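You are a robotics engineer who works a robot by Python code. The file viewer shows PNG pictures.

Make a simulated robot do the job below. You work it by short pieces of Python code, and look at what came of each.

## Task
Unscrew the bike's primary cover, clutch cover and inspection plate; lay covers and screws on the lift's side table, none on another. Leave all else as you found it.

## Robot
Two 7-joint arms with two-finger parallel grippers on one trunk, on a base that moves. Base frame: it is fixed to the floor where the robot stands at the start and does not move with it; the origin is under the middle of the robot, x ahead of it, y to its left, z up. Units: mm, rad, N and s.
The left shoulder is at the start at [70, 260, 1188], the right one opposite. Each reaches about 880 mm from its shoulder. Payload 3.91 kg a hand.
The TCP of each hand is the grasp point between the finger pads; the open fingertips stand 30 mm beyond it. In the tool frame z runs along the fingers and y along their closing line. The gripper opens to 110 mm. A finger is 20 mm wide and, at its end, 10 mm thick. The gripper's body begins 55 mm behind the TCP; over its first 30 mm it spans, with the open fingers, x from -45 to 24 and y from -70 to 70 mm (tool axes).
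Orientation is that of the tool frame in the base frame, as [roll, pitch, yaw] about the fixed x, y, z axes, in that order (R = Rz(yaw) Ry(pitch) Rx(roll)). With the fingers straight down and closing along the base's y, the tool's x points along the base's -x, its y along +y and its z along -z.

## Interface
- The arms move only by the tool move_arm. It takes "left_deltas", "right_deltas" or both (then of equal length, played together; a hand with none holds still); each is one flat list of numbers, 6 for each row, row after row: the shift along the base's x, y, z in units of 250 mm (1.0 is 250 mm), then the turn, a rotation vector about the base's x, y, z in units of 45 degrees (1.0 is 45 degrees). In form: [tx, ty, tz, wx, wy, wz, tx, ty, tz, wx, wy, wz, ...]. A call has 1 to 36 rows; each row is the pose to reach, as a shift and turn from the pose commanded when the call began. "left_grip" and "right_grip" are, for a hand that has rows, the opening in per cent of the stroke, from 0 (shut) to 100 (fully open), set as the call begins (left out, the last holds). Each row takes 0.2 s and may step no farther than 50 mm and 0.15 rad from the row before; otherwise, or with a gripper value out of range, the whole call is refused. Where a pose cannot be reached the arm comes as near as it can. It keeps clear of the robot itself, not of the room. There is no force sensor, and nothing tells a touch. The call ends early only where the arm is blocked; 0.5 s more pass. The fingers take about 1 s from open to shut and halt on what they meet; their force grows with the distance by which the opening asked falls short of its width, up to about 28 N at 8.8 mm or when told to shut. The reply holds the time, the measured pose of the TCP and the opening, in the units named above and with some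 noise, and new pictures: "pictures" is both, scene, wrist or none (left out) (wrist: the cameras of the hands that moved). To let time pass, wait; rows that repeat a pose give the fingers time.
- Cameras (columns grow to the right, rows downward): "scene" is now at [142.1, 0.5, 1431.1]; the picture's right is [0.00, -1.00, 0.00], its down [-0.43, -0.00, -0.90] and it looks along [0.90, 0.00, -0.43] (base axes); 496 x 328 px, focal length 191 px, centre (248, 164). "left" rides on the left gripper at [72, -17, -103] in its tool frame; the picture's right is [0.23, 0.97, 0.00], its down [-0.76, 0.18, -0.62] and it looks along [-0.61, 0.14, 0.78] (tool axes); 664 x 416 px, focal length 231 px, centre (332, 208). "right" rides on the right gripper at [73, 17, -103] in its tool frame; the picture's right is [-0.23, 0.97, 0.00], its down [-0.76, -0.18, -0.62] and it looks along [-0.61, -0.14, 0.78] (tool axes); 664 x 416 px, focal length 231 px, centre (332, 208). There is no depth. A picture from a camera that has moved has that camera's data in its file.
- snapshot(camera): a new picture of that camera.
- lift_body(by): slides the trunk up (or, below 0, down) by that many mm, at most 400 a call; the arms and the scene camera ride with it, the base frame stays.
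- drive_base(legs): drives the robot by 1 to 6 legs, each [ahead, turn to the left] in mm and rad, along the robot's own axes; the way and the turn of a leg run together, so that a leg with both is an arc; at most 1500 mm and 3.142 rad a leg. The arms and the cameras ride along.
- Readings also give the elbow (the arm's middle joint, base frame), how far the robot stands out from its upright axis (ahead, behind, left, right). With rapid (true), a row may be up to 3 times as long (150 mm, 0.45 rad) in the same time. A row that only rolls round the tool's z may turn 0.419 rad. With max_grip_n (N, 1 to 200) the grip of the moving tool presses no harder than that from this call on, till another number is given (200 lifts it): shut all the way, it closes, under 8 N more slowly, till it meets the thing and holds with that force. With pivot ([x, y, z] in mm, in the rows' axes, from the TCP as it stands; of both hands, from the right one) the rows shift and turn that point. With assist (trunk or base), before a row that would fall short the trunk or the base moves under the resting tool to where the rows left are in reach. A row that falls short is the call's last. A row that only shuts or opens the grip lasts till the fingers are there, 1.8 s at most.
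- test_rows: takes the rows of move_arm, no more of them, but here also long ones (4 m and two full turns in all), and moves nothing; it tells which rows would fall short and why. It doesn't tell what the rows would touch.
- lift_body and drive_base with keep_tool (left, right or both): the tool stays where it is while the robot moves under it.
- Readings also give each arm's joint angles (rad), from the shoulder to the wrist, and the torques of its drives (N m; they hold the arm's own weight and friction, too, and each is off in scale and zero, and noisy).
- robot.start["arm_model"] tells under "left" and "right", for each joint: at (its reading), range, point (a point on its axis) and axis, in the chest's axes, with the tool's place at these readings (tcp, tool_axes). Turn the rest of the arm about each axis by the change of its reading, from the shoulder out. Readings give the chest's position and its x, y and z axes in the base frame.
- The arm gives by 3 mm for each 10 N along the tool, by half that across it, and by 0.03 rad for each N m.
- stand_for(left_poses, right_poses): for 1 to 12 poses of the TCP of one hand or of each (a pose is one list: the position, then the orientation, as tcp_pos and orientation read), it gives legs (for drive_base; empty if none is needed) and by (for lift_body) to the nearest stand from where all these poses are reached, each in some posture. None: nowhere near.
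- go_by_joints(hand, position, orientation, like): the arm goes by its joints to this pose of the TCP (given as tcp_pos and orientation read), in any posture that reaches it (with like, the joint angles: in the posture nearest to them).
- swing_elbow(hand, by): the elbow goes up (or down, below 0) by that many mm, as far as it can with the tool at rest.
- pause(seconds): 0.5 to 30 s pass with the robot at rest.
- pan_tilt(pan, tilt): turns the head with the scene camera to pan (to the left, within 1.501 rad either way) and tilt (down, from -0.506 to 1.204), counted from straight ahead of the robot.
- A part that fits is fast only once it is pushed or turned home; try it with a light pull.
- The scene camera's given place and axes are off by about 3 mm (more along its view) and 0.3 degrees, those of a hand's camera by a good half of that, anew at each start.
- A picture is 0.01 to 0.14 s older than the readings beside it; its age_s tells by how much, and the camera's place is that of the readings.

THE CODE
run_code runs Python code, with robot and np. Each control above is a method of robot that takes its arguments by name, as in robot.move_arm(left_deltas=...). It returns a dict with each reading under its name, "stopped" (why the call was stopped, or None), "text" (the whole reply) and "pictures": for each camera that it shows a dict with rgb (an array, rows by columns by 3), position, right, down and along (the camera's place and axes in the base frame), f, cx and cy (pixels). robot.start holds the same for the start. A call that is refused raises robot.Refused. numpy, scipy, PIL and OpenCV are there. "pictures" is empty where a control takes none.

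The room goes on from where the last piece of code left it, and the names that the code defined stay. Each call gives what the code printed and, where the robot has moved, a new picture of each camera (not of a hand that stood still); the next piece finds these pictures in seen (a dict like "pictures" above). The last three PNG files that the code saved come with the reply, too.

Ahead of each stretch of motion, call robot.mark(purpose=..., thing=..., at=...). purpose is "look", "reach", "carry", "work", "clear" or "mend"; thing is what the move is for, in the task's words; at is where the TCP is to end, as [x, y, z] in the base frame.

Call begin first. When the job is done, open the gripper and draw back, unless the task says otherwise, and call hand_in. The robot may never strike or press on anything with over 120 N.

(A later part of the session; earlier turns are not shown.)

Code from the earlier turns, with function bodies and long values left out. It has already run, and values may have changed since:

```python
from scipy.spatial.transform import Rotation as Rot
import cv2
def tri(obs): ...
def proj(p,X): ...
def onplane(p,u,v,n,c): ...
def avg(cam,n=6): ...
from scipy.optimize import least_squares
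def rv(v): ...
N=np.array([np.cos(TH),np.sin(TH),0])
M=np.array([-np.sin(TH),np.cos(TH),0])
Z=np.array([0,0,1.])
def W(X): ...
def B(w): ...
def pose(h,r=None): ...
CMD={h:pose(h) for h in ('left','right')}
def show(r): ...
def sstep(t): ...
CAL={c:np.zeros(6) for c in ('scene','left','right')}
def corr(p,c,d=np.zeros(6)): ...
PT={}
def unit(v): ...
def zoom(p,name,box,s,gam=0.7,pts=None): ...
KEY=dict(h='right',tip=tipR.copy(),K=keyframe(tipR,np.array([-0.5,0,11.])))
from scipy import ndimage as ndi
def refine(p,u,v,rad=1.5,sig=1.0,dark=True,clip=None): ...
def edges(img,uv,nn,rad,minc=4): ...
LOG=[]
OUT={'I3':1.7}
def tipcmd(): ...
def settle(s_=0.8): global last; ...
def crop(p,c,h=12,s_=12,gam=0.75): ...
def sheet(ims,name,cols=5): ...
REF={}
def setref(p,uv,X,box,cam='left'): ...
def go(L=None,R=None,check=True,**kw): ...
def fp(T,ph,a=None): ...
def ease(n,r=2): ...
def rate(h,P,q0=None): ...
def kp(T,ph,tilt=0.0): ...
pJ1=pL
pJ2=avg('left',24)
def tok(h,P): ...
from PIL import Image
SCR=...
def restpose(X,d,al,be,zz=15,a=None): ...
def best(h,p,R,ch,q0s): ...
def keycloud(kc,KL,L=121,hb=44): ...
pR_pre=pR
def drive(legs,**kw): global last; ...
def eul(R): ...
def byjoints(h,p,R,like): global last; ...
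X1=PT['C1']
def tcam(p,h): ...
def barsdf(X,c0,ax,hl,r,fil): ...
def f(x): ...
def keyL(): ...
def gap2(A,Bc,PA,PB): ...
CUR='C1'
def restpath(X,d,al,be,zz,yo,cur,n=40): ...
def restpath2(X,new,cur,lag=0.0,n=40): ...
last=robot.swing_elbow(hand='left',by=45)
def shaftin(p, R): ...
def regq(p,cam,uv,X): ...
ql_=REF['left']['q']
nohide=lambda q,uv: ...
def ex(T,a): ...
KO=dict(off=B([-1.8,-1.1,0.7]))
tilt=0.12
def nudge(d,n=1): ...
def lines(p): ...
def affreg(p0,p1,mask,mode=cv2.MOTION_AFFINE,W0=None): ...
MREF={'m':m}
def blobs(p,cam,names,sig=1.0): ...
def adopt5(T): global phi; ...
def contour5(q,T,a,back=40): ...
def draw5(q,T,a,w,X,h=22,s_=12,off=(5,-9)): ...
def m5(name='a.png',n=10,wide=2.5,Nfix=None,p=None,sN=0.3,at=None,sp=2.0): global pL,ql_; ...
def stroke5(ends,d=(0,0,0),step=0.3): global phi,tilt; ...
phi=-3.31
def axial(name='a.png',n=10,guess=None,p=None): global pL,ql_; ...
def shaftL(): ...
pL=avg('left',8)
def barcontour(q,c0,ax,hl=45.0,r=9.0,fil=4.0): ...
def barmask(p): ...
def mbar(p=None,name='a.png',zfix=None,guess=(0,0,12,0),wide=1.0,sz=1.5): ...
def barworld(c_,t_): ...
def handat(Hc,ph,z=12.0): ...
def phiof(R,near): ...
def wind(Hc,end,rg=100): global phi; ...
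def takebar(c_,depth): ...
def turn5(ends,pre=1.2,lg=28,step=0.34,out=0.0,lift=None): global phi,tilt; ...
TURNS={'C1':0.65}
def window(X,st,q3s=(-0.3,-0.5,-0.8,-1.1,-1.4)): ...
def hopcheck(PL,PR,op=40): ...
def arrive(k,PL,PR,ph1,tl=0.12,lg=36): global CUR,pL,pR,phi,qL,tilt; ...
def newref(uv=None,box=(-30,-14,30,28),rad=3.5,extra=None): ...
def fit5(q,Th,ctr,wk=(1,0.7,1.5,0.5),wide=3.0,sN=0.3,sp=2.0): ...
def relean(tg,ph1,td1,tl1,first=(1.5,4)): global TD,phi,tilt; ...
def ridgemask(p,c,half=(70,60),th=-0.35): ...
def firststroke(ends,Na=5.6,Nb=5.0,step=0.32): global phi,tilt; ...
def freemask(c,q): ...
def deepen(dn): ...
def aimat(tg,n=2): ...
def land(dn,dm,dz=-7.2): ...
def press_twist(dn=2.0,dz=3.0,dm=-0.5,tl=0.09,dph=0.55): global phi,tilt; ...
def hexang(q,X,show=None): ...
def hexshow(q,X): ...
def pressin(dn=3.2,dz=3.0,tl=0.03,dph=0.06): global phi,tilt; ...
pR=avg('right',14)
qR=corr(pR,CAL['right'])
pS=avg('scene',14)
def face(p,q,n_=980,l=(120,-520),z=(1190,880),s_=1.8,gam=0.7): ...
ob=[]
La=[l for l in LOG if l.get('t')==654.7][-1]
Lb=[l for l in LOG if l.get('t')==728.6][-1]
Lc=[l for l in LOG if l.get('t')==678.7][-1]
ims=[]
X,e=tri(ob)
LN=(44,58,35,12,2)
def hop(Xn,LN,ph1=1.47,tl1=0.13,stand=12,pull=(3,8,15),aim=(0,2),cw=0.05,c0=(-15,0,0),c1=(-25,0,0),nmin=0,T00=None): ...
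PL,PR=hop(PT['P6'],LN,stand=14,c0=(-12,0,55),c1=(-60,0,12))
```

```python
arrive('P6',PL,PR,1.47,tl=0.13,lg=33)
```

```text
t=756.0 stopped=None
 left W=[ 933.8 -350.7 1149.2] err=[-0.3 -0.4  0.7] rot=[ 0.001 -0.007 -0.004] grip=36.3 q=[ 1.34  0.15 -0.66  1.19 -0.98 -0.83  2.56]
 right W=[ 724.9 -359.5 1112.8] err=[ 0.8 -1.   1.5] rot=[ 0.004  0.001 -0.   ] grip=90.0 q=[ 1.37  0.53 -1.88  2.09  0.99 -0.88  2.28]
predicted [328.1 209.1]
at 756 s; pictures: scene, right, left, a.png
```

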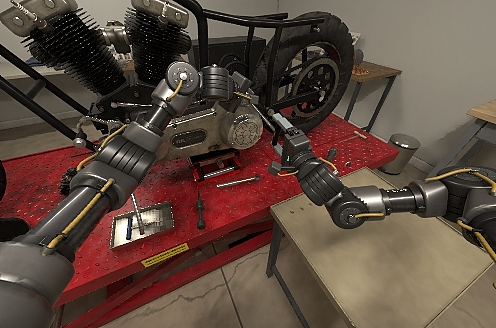

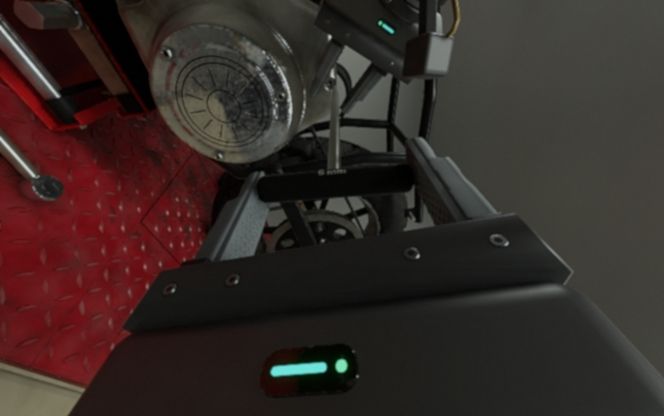

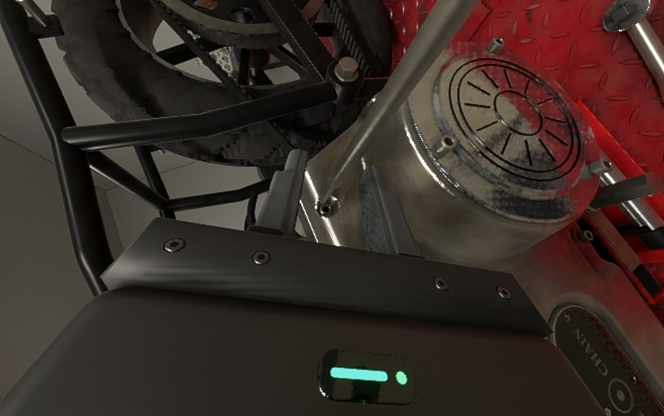

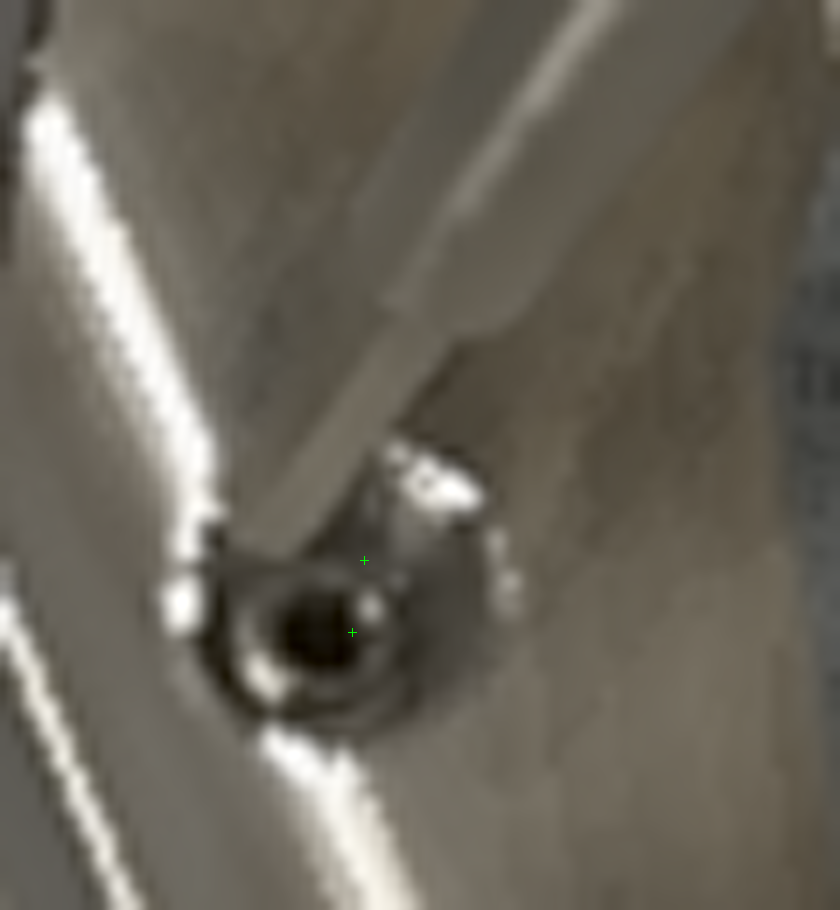

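```python
def newref2(uv=None,half=(75,60)):
    newref(uv);c=MREF['c'];k=np.zeros((416,664),bool);k[int(c[1])-half[1]:int(c[1])+half[1],int(c[0])-half[0]:int(c[0])+half[0]]=1
    l=np.abs(lines(pL));MREF['m']=freemask(c,REF['left']['q'])&k&ndi.binary_dilation(l>0.3,iterations=1);print('mask',MREF['m'].sum())
    a=hexshow(REF['left']['q'],PT[CUR]);im=np.asarray(pL['rgb']).astype(np.uint8).copy();im[MREF['m']]=(0,255,0)
    Image.fromarray(np.hstack([a,cv2.resize(im[int(c[1])-90:int(c[1])+90,int(c[0])-90:int(c[0])+90],(360,360)),np.asarray(Image.open('b.png').resize((360,360)))])).save('b.png')
newref2((325.9,209.4));KO['off']=np.zeros(3);e=m5(p=pL,wide=6,sp=5,at=[-14,0,3])
```

```text
socket [325.87 209.43]
ref shift [-2.3  0.3]
mask 1869
corner at 32 deg amp 0.05 r 2.53 [-0.15  0.07]
t 756.0 phi 1.47 tip [-14.    -3.87   3.95] cmd [-14.  -0.   2.] axis [-0.01   0.133] score 30 err [ 0.8 -1.   1.5] scale 0.00 tq [15.62, -1.18, 6.44, 1.46, 2.34, 0.79, 0.29]
at 756 s; pictures: b.png, a.png
```

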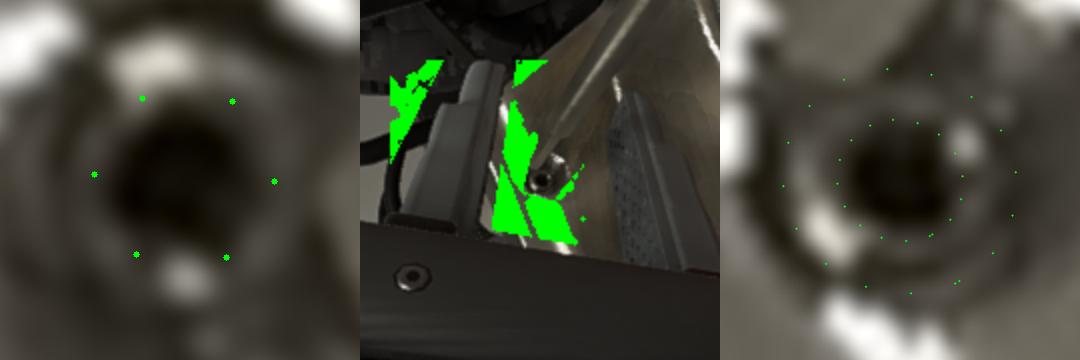

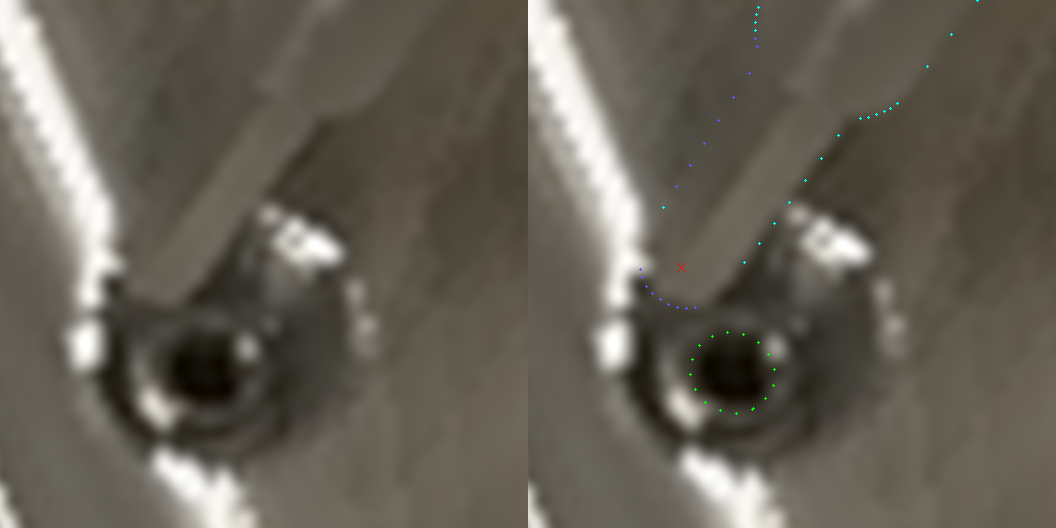

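```python
aimat([-4,0,1.8],3);e=m5()
```

```text
tip in tool [  3.2   3.2 248.7]
t 757.5 phi 1.47 tip [-4.02  1.75  2.11] cmd [-4.  -0.   1.8] axis [0.01  0.129] score 33 err [-0.5 -0.   0.8] scale -0.02 tq [15.85, -0.73, 6.38, 1.53, 2.5, 0.68, 0.26]
at 757 s; pictures: scene, right, a.png
```

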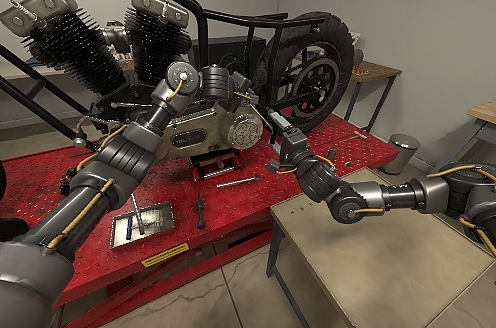

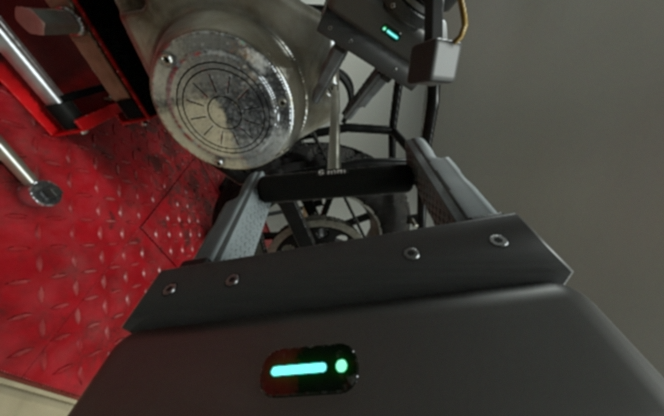

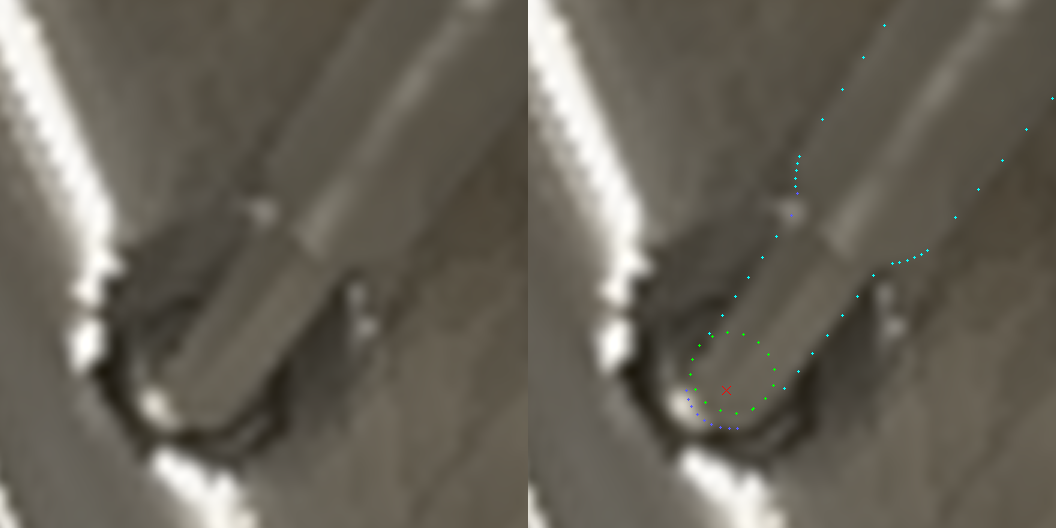

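```python
KO['off']=LOG[-1]['T']-tipcmd();nudge([1.5,-1.4,-0.3]);e=m5()
```

```text
t 758.8 phi 1.47 tip [-2.53  0.77  1.84] cmd [-2.5 -1.4  1.5] axis [0.011 0.129] score 33 err [-0.7 -1.   0.5] scale -0.01 tq [16.35, -1.08, 6.46, 1.48, 2.44, 0.69, 0.27]
at 759 s; pictures: scene, a.png
```

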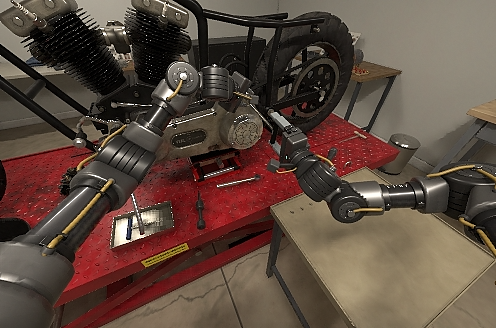

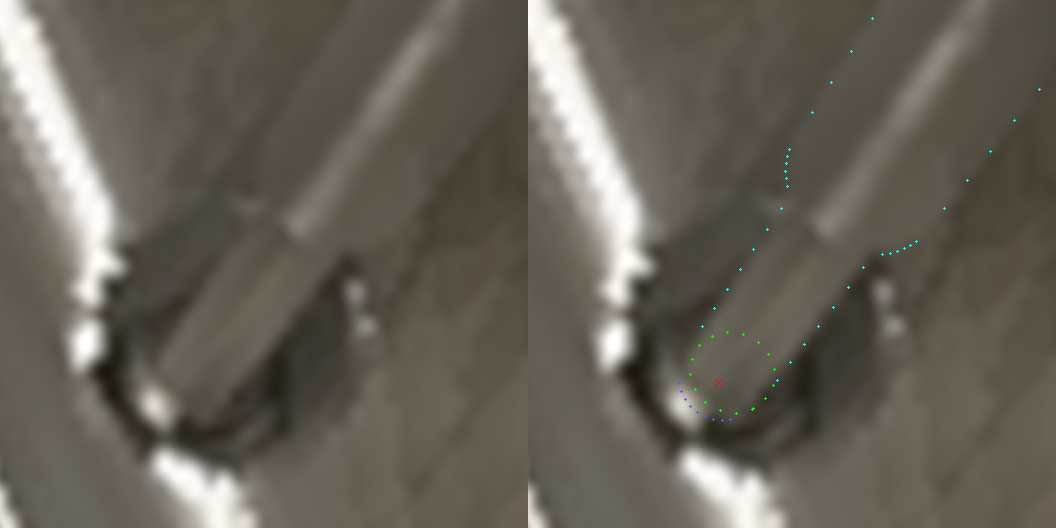

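```python
robot.mark(purpose='work',thing='primary cover screw',at=[float(x) for x in kp(PT[CUR],0.0)[0]])
T0=tipcmd();go(R=[kp(T0+B(d),phi,tilt) for d in ([1.2,-0.7,-0.2],[4.0,-0.7,-0.4])],quiet=True);settle(0.5);e=m5(at=[0,0,1.3])
```

```text
t 760.0 phi 1.47 tip [-0.02  0.26  1.34] cmd [ 1.5 -2.1  1.1] axis [0.012 0.13 ] score 36 err [-0.2  0.1  0.4] scale 0.03 tq [16.84, -0.94, 6.82, 1.13, 2.63, 0.59, 0.27]
at 760 s; pictures: scene, right, a.png
```

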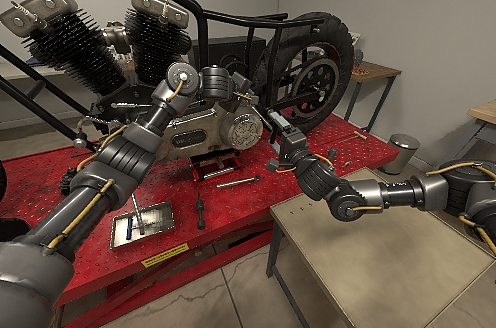

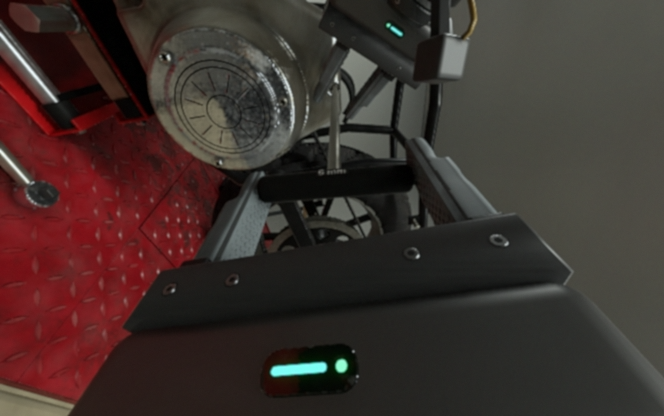

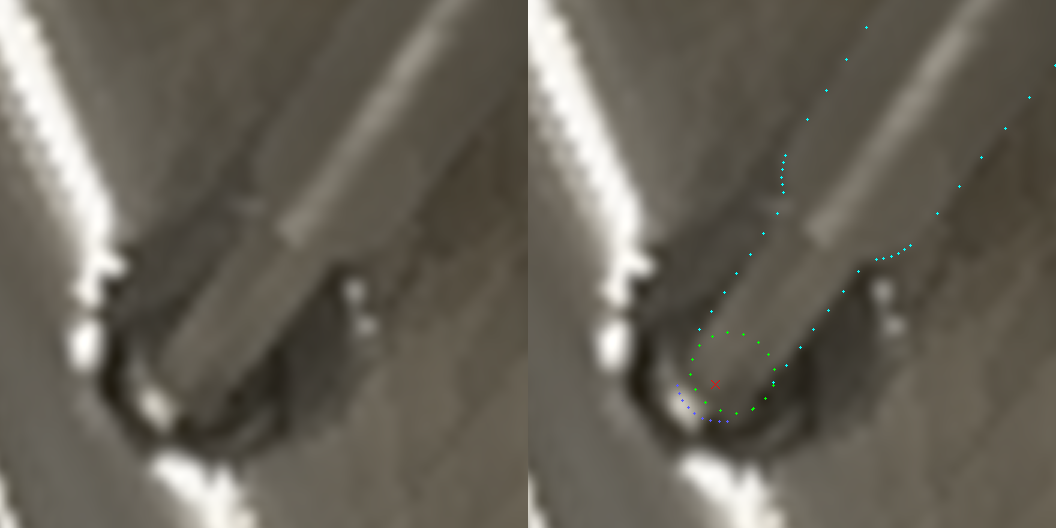

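```python
T0=tipcmd();go(R=[kp(T0+B(d),phi,tilt) for d in ([0.9,0,-0.5],[0.9,0,-3.2],[0.9,0,-6.0])],quiet=True);settle(0.5);e=m5(at=[0.3,0,-0.3],wide=4,sp=4)
```

```text
t 761.5 phi 1.47 tip [0.29 0.32 0.48] cmd [ 2.4 -2.1 -4.9] axis [0.016 0.149] score 37 err [ 1.  -0.5  2.1] scale -0.08 tq [15.37, -1.36, 5.81, 1.2, 2.02, 0.47, 0.26]
at 761 s; pictures: scene, right, a.png
```

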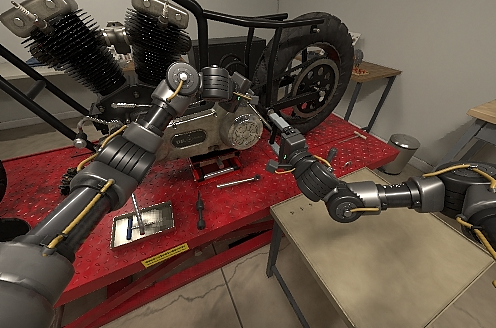

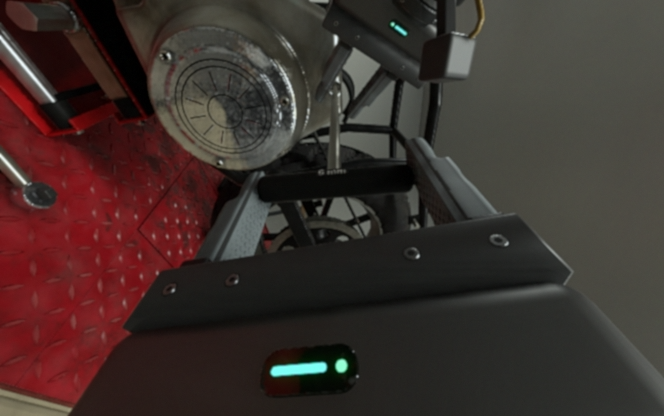

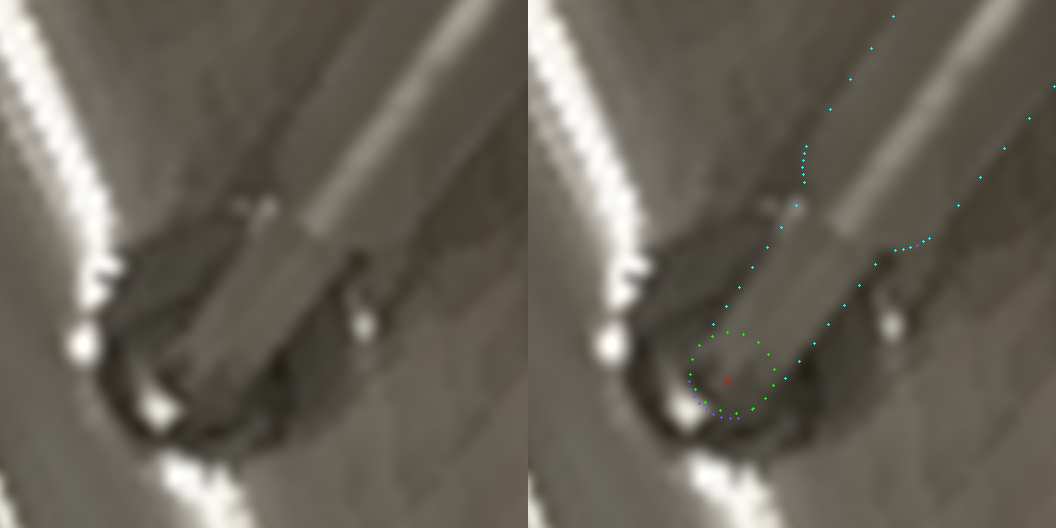

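```python
e=pressin(dn=3.4,dz=4.0,tl=0.01)
```

```text
t 763.1 phi 1.41 tip [1.5  0.71 0.92] cmd [ 5.8 -2.1 -0.9] axis [0.018 0.014] score 36 err [0.  0.7 0. ] scale -0.01 tq [17.07, -1.7, 7.1, 0.18, 3.03, 0.21, 0.27]
at 763 s; pictures: scene, right, a.png
```

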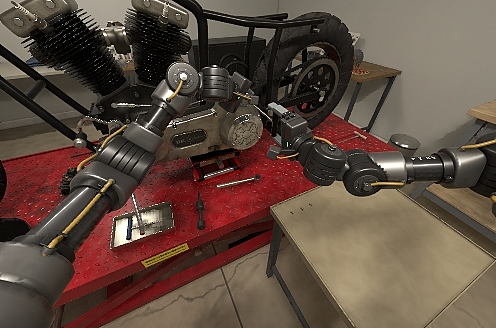

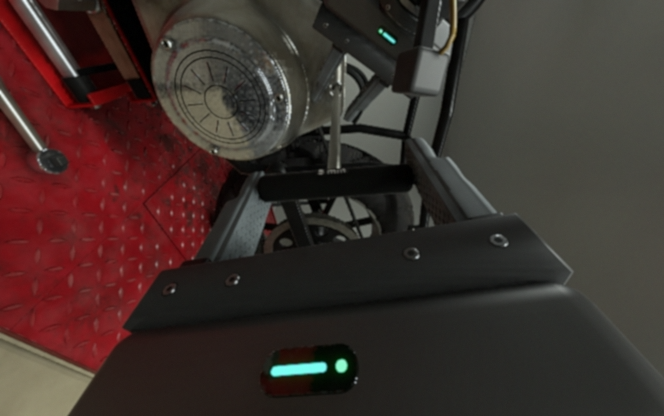

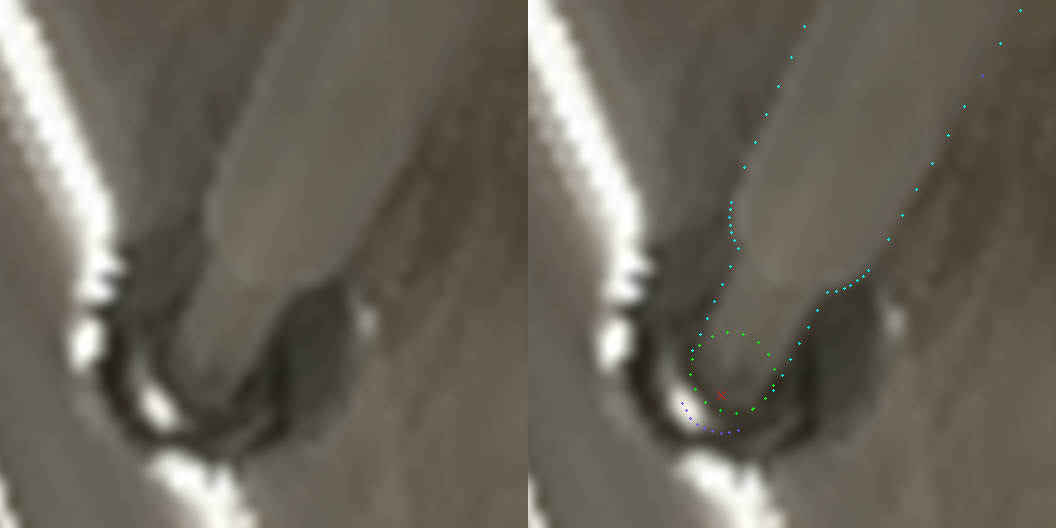

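```python
adopt5(tipcmd()+B([0,2.2,0.3]));e=m5(p=pL,at=[4.4,0,0],name=None);x=shaftL()
def supportpose(x,back):
    pl,Rl=CMD['left'];return pl+x[1]*Rl[:,1]+(x[2]-12)*Rl[:,2]-back*N,Rl
pn,Rl=supportpose(x,31);pl0=CMD['left'][0];T0=tipcmd();X=PT[CUR];p0=phi
n=11;P=[kp(T0+(X+6.6*N-T0)*min(1,4*t),p0+(-1.6-p0)*t,0) for t in ease(n,1)]
go(R=P,L=[(pl0+(pn-pl0)*t,Rl) for t in ease(5,1)],rapid=True,quiet=True);phi=-1.6;tilt=0;TURNS[CUR]=(p0-phi)/2/np.pi;settle(0.5);show(last)
pR=avg('right',14);qR=corr(pR,CAL['right']);print(W(qR['position']));Image.fromarray(face(pR,qR,l=(-250,-500),z=(1190,900),s_=3.5)).save('a.png');pRear=pR
```

```text
tip in tool [  5.4   3.9 248.7]
t 763.1 phi 1.41 tip [ 4.39 -0.14 -0.25] cmd [ 5.8  0.1 -0.6] axis [0.014 0.008] score 41 err [0.  0.7 0. ] scale -0.01 tq [17.07, -1.7, 7.1, 0.18, 3.03, 0.21, 0.27]
shaft in left tool [ 0.   3.1 11.5] [-0.856  0.004  0.517] tip is 48 ahead
t=766.8 stopped=None
 left W=[ 903.  -347.2 1146.2] err=[0.1 1.  0. ] rot=[-0.002 -0.007 -0.004] grip=36.3 q=[ 1.31  0.14 -0.64  1.31 -1.08 -0.92  2.67]
 right W=[ 740.4 -356.1 1141.5] err=[-1.9  0.3  1.1] rot=[-0.005 -0.002  0.002] grip=89.7 q=[ 1.77  0.51 -2.14  2.08  0.64 -0.98 -0.19]
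[ 639.293 -432.892 1126.635]
at 767 s; pictures: scene, right, left, a.png
```

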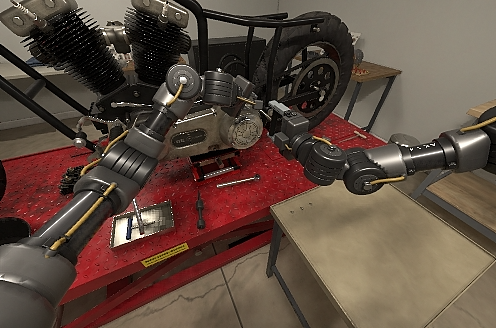

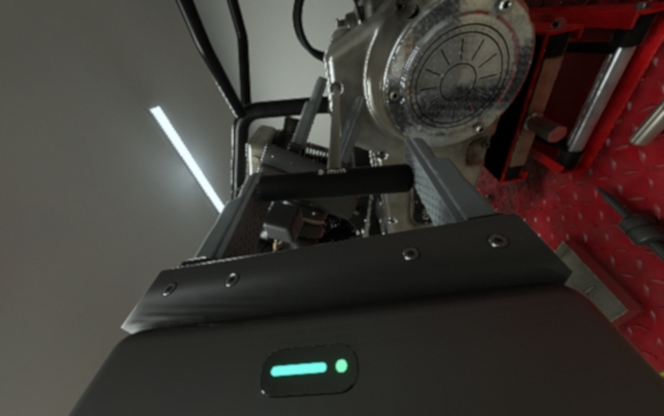

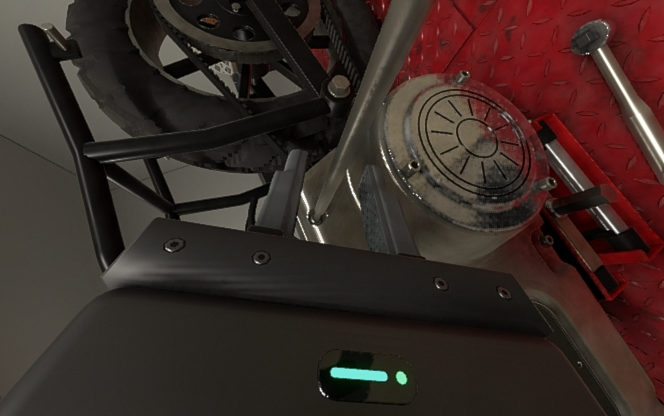

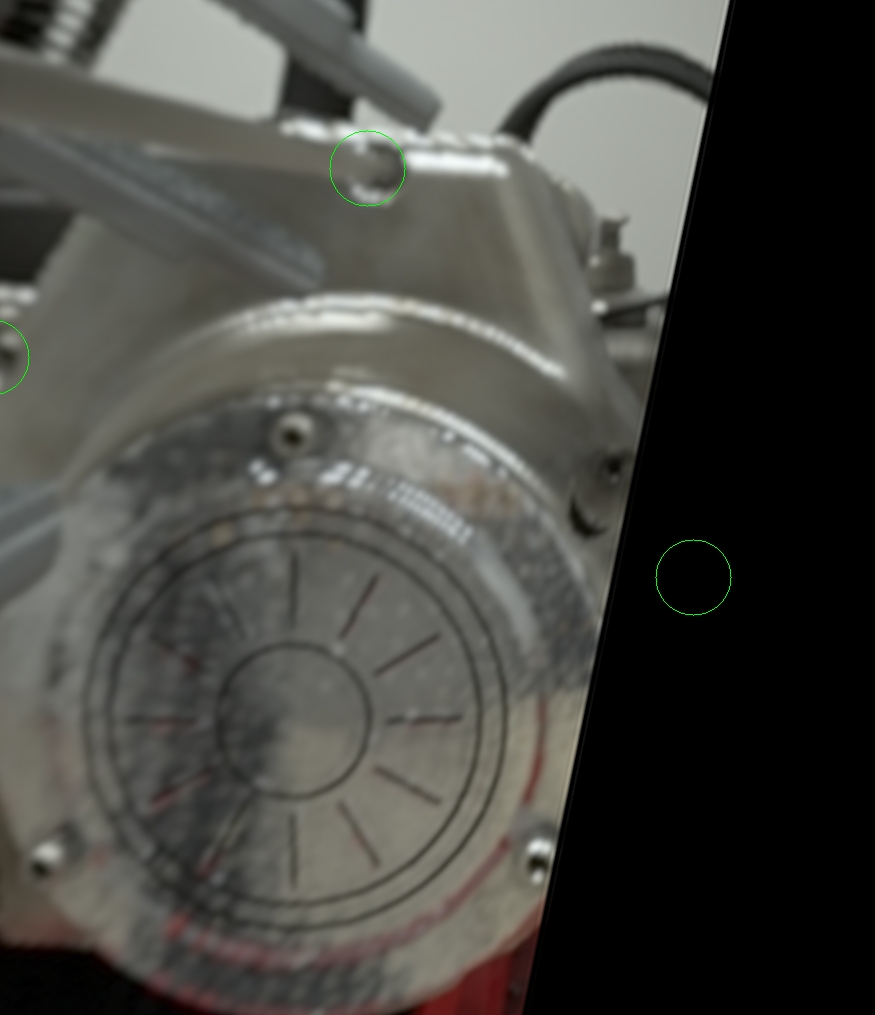

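```python
u=proj(qR,B([985.5,-425,1054.6]));c=refine(pR,*u,rad=2,sig=1.0);PT['P7']=onplane(qR,*c,N,985.5);print(u,c,W(PT['P7']))
SCR['P7']=tuple(W(PT['P7']));ims=[]
for p in (pJ1,pJ2):
    cam='right' if abs(p['f']-231)<5 else 'scene';q=p;print(W(np.array(p['position'])).round(),W(np.array(p['along'])).round(2));ims.append(face(p,q,l=(-150,-500),z=(1100,860),s_=2.5))
Image.fromarray(np.vstack(ims)).save('a.png')
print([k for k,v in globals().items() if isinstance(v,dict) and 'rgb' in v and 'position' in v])
```

```text
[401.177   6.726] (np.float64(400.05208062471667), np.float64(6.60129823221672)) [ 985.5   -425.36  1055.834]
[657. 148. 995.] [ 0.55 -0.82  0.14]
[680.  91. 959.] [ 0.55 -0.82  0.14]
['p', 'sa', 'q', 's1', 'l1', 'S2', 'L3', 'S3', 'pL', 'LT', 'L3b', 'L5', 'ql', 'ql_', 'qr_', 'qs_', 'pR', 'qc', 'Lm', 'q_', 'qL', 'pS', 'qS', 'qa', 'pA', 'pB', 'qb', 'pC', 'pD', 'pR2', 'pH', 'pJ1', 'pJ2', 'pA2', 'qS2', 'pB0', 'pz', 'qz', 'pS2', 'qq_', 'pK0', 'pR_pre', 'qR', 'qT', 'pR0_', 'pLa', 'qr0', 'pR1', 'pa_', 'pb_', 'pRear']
at 767 s; pictures: a.png
```

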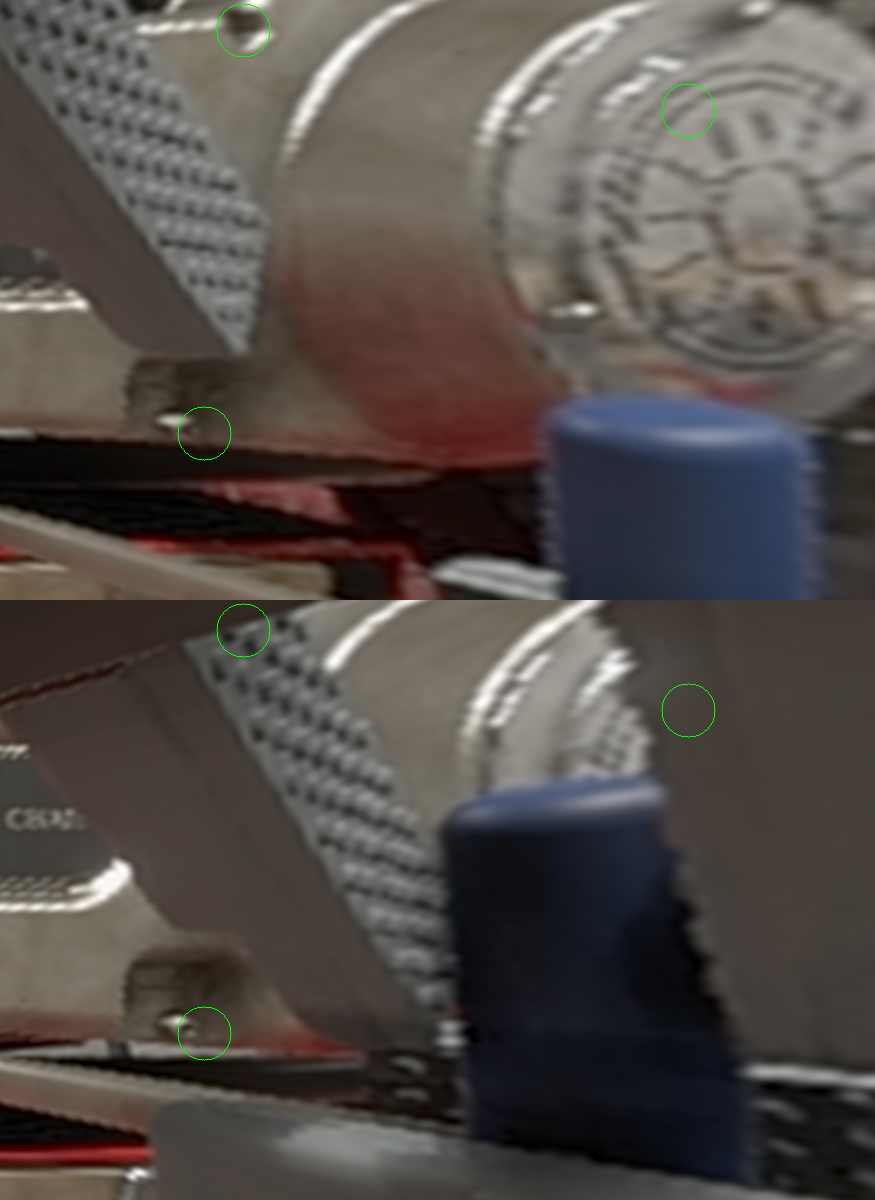

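```python
T0=tipcmd();p0=phi
for end in (-4.45,-4.4,-4.3,-4.2):
    P=[kp(T0-0.5*t*N,p0+(end-p0)*t,0) for t in ease(10,1)]
    if tok('right',P): break
print(end,rate('right',P));go(R=P,rapid=True,quiet=True);phi=end;TURNS[CUR]+=(p0-end)/2/np.pi;settle(0.5);show(last)
pL=avg('left',12);qL=corr(pL,CAL['left']);u=proj(qL,PT[CUR]);print(u);zoom(pL,'a.png',(int(u[0])-25,int(u[1])-35,int(u[0])+25,int(u[1])+15),16,pts=[u])
```

```text
-4.45 {'n': 10, 'err': np.float64(0.0), 'marg': np.float64(0.0), 'travel': np.float64(2.6), 'maxstep': np.float64(0.31), 'q': array([ 2.07,  0.29, -2.57,  2.07,  0.72, -1.07, -2.65])}
t=769.8 stopped=None
 left W=[ 903.9 -347.1 1145.7] err=[ 1.   1.  -0.5] rot=[0.002 0.003 0.002] grip=36.3 q=[ 1.31  0.14 -0.64  1.31 -1.08 -0.92  2.68]
 right W=[ 738.8 -357.6 1139.3] err=[-3.1  1.1 -1.9] rot=[0.002 0.002 0.002] grip=89.7 q=[ 1.88  0.47 -2.25  2.09  0.55 -1.03 -2.84]
[317.599 218.541]
at 770 s; pictures: scene, right, a.png
```

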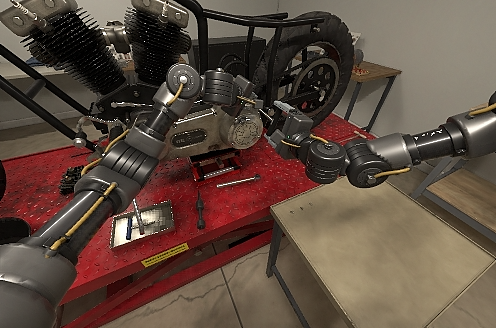

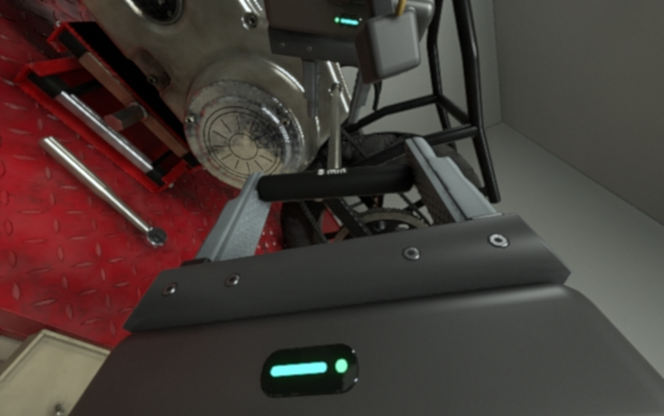

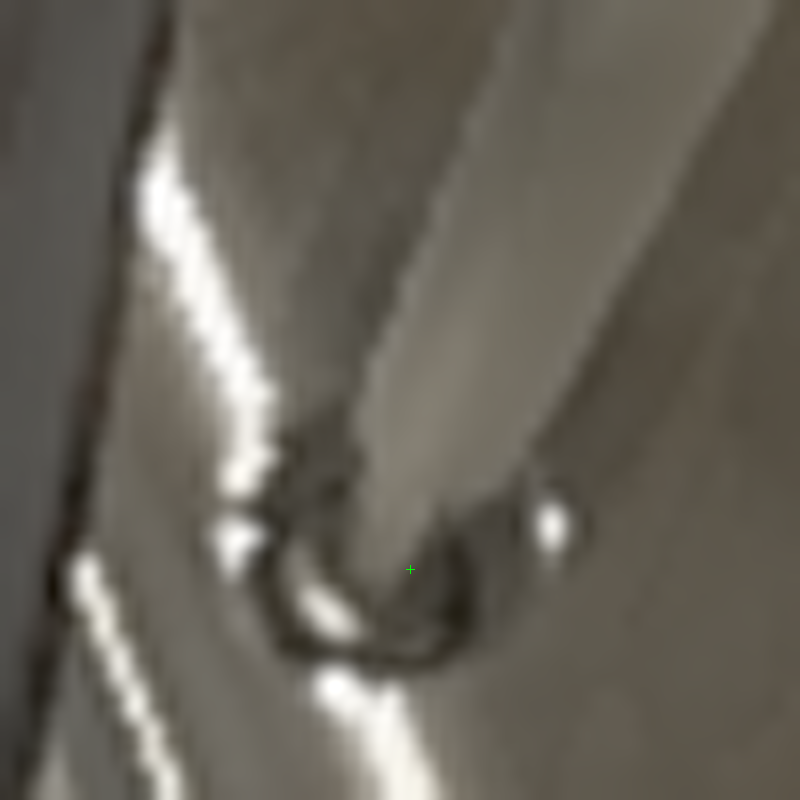

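```python
def axial(name='a.png',n=10,guess=None,p=None,quiet=False):
    """depth of the tip, taking it as centred in the socket"""
    global ql_,pL
    pL=p or avg('left',n);ql_,_=blobs(pL,'left',[]);X=PT[CUR];img=np.asarray(pL['rgb'],np.float32);pt,Rt=CMD['right'];ctr=pt+Rt@KEY['ctr'];wk=np.array([1,0.5,2.0,0]);best=[]
    v=ql_['position']-X;Uu=unit(v-N*(v@N));Cc=np.cross(N,Uu)
    par=lambda x:(X+x[0]*N+x[1]*Cc,unit(X+x[0]*N+x[1]*Cc-ctr-x[2]*Cc))
    def sc(T,a):
        uv,nn,K=contour5(ql_,T,a);e,w=edges(img,uv,nn,1.0,minc=2);return (w*wk[K]*np.exp(-0.5*(np.linalg.norm(e-uv,axis=1)/0.4)**2)).sum()
    for n_ in guess+np.array([-3,-1.5,0,1.5,3.0]):
        x=np.r_[n_,0,0]
        for rad in (1.4,1.0,0.9):
            uv,nn,K=contour5(ql_,*par(x));e,w=edges(img,uv,nn,rad,minc=2);w=w*wk[K]
            x=least_squares(lambda x:np.r_[((contour5(ql_,*par(x))[0]-e)*nn).sum(1)*w/0.3,x[1]/0.6,x[2]/3.0,(x[0]-guess)/6],x,loss='cauchy',f_scale=1.5).x
        best.append((sc(*par(x)),x,w))
    s_,x,w=max(best,key=lambda t:t[0]);T,a=par(x);im=draw5(ql_,T,a,w,X,h=14,s_=10,off=(3,-6));STRIP.append(np.vstack(im))
    if name: sheet(STRIP[-4:],name,4)
    print('t',last['time'],'turns %.2f'%TURNS[CUR],'tip',x.round(2),'score %.0f'%s_,'cmdN %.1f'%((tipcmd()-X)@N),'errR',W(pose('right')[0]-CMD['right'][0]).round(1),'grips',last['left_gripper_width'],last['right_gripper_width'])
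    LOG.append(dict(t=last['time'],V={'left':pL},ql=ql_,T=T,a=a,cmd=CMD['right'],phi=phi,r=last,cur=CUR));return x[0]
def refat(uv,half=(60,50)):
    setref(pL,np.array(uv,float),PT[CUR],(225,90,282,190));c=np.array(uv);MREF['c']=c;k=np.zeros((416,664),bool);k[int(c[1])-half[1]:int(c[1])+half[1],int(c[0])-half[0]:int(c[0])+half[0]]=1
    MREF['m']=freemask(c,REF['left']['q'])&k&ndi.binary_dilation(np.abs(lines(pL))>0.3,iterations=1);print('mask',MREF['m'].sum());STRIP.clear()
STRIP=[];refat((315.3,218.9));DEP=axial(guess=3.5,p=pL);x=shaftL()
```

```text
ref shift [-2.3  0.4]
mask 687
t 769.8 turns 0.93 tip [ 2.63  0.06 -0.04] score 48 cmdN 6.1 errR [-3.1  1.1 -1.9] grips 36.3 89.7
shaft in left tool [ 0.  -0.7 11. ] [-0.848 -0.007  0.53 ] tip is 78 ahead
at 770 s; pictures: a.png
```

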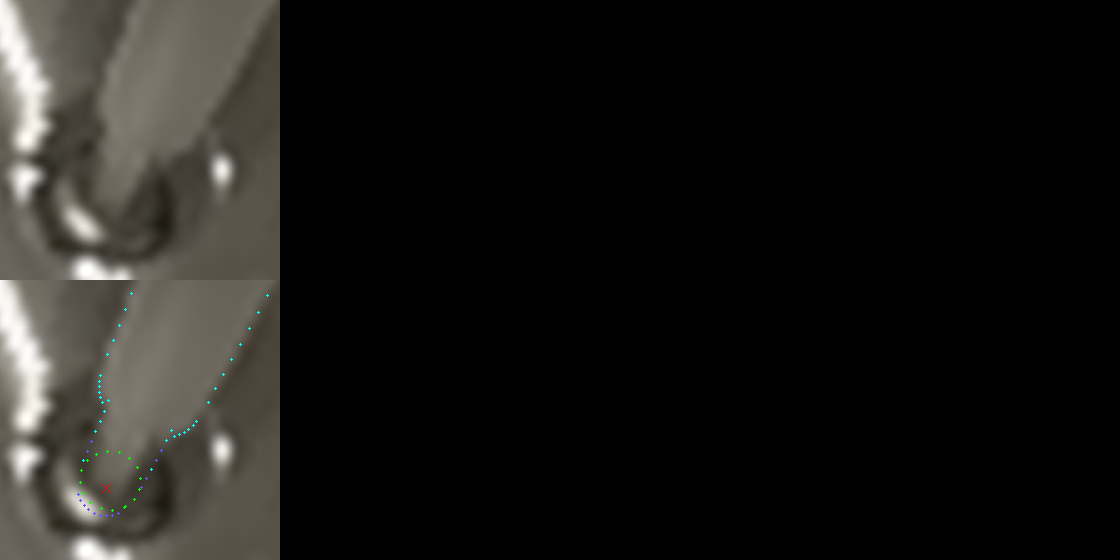

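```python
def hold(first=False,lift=1.0,ease_=None):
    pl,Rl=CMD['left'];pr,Rr=CMD['right']
    if first:
        x=shaftL();pl=pl+x[1]*Rl[:,1]+lift*Z
    en=-(pose('right')[0]-pr)@N;d=np.clip(en-1.0,0,2.5) if ease_ is None else ease_
    go(L=[(pl,Rl)],R=[(pr-d*N,Rr)],lg=0,quiet=True)
    if not 7.3<last['left_gripper_width']<9.5:
        settle(0.5)
        if not 7.3<last['left_gripper_width']<9.5: raise RuntimeError('left grip %.1f'%last['left_gripper_width'])
def regrip(name='b.png',dmax=0.1):
    global phi
    g0=mbar(None,None,guess=(KEY['ctr'][0],-1,12,DELTA[0]*45),wide=0.35)
    go(R=[CMD['right']],rg=100,quiet=True)
    c_,t_=mbar(None,None,guess=(g0[0][0],g0[0][1],g0[0][2],g0[1]*45),wide=0.7,sz=1.0)
    Hc,Rb=barworld(c_+[0,1.0,0],t_);pb=phiof(Rb,phi);Hc=Hc+N*((PT[CUR]@N+DEP-235.0)-Hc@N)*0.5
    for end in (pb+2*np.pi,pb+2*np.pi-0.05,pb+2*np.pi-dmax,pb+np.pi):
        p0,R0=CMD['right'];n=int(np.ceil((end-phi)/0.39))+1;pe=handat(Hc,end)[0]
        P=[(p0+(pe-p0)*min(1,5*t+0.4),fp(X1,phi+(end-phi)*t)[1]) for t in ease(n,1)]
        if tok('right',P): break
    wind(Hc,end);d_=(pb-end+np.pi/2)%np.pi-np.pi/2
    c_,t_=mbar(None,name,guess=(0,-1,12,d_*45),wide=0.6,sz=1.0)
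    if abs(c_[0])>3.0 or abs(c_[1]+1)>3.5:
        p,R=CMD['right'];go(R=[(p+R@[c_[0],c_[1]+1,0],R)],quiet=True);c_=np.array([0,-1,c_[2]])
    if abs(t_)>0.17: raise RuntimeError('handle askew')
    DELTA[0]=t_;takebar(c_,DEP)
    if not 88<last['right_gripper_width']<91.5: raise RuntimeError('right grip')
DELTA=[0.12]
def cycle(first=False,ends=None,name='a.png',pre=1.5,lg=26):
    global DEP
    hold(first);regrip();e0=phi+DELTA[0]-2*np.pi-0.04
    turn5(ends or [e0,e0+0.05,e0+0.1,e0+0.15,phi-np.pi],pre=pre,lg=lg);settle(0.5);DEP=axial(name,guess=DEP-1);print('phi %.2f'%phi,np.round(last['right_joint angles'],2))
cycle(True)
```

```text
shaft in left tool [ 0.  -0.7 11. ] [-0.848 -0.007  0.53 ] tip is 78 ahead
bar in right tool [ 1.6  0.6 10.6] turn 0.121 score 26
bar in right tool [ 1.4 -1.2  9.8] turn 0.128 score 25
bar in right tool [-3.3 -5.7 11.8] turn -0.086 score 25
grip 90.1 tip in tool [  3.2   4.6 248.3] [  5.1   4.1 248.9]
weak match 0.8045639231213925
t 784.4 turns 1.95 tip [0.59 0.23 0.19] score 48 cmdN 4.1 errR [-2.3  0.9  1.2] grips 28.5 90.0
phi -4.45 [ 1.85  0.48 -2.2   2.09  0.54 -1.04 -2.88]
at 784 s; pictures: scene, left, b.png, a.png
```

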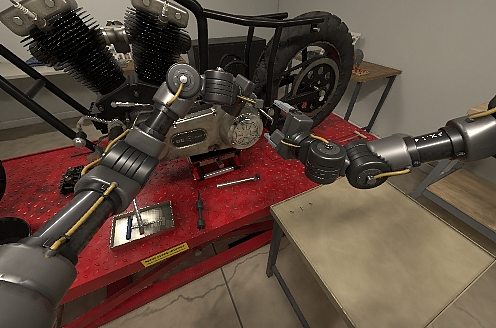

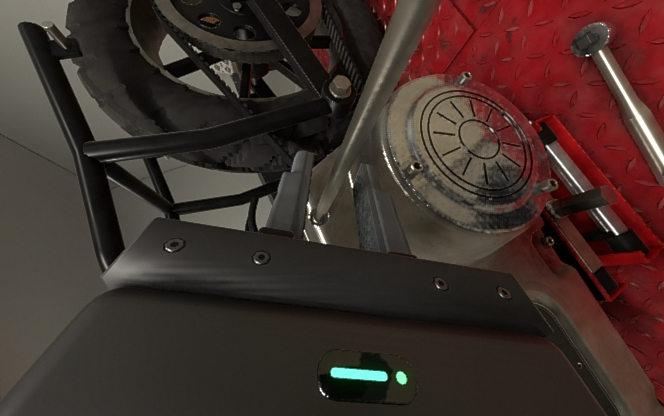

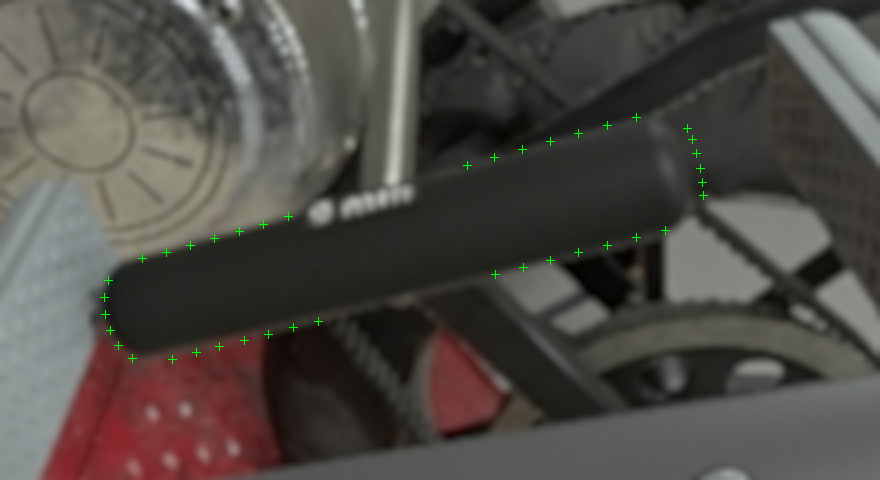

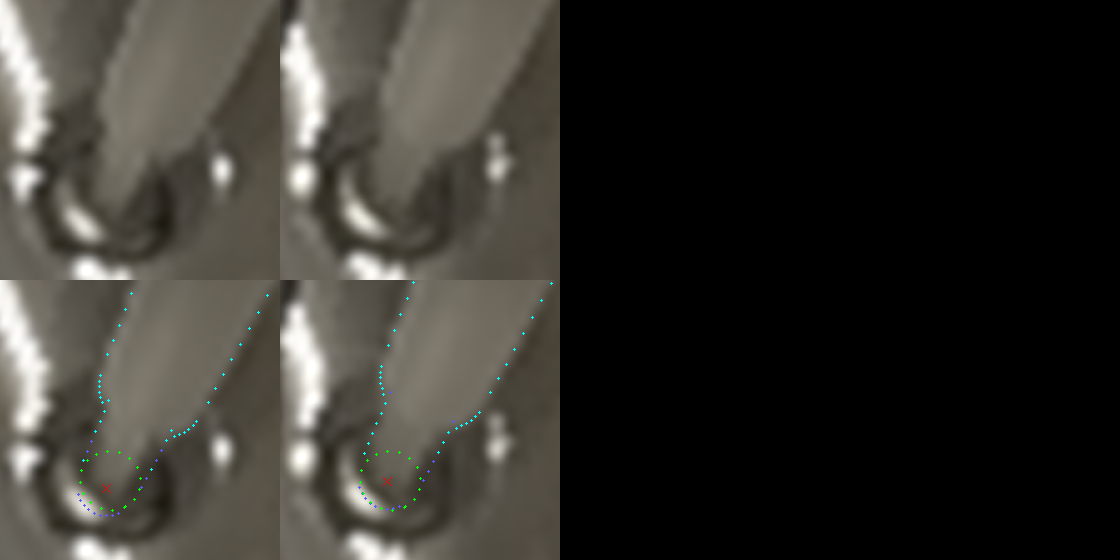

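```python
MREF['m'][:,:303]=False
cycle(lg=33);cycle(lg=33)
```

```text
bar in right tool [-0.3  0.7 10.9] turn -0.073 score 28
bar in right tool [ 1.5 -0.5  9.2] turn -0.062 score 27
bar in right tool [-1.  -3.8 10.5] turn 0.056 score 25
grip 89.7 tip in tool [ -1.4  -1.  247.9] [ -1.3   0.5 248.4]
t 796.9 turns 2.95 tip [ 0.17  0.09 -0.24] score 48 cmdN 2.1 errR [-2.8  1.1  0.8] grips 36.4 89.6
phi -4.49 [ 1.83  0.48 -2.22  2.1   0.63 -1.02 -3.  ]
bar in right tool [-2.7 -0.2 13.2] turn 0.027 score 29
bar in right tool [-3.1 -5.  13.1] turn 0.041 score 25
bar in right tool [-1.8 -0.6 12.9] turn -0.015 score 26
grip 89.6 tip in tool [  2.2   3.6 246.9] [  4.7   3.1 247.4]
t 809.9 turns 3.96 tip [-1.37 -0.03 -0.55] score 50 cmdN 1.7 errR [-2.8  0.2  0.1] grips 36.7 89.6
phi -4.51 [ 1.87  0.46 -2.24  2.1   0.6  -1.06 -2.95]
at 810 s; pictures: scene, right, left, b.png, a.png
```

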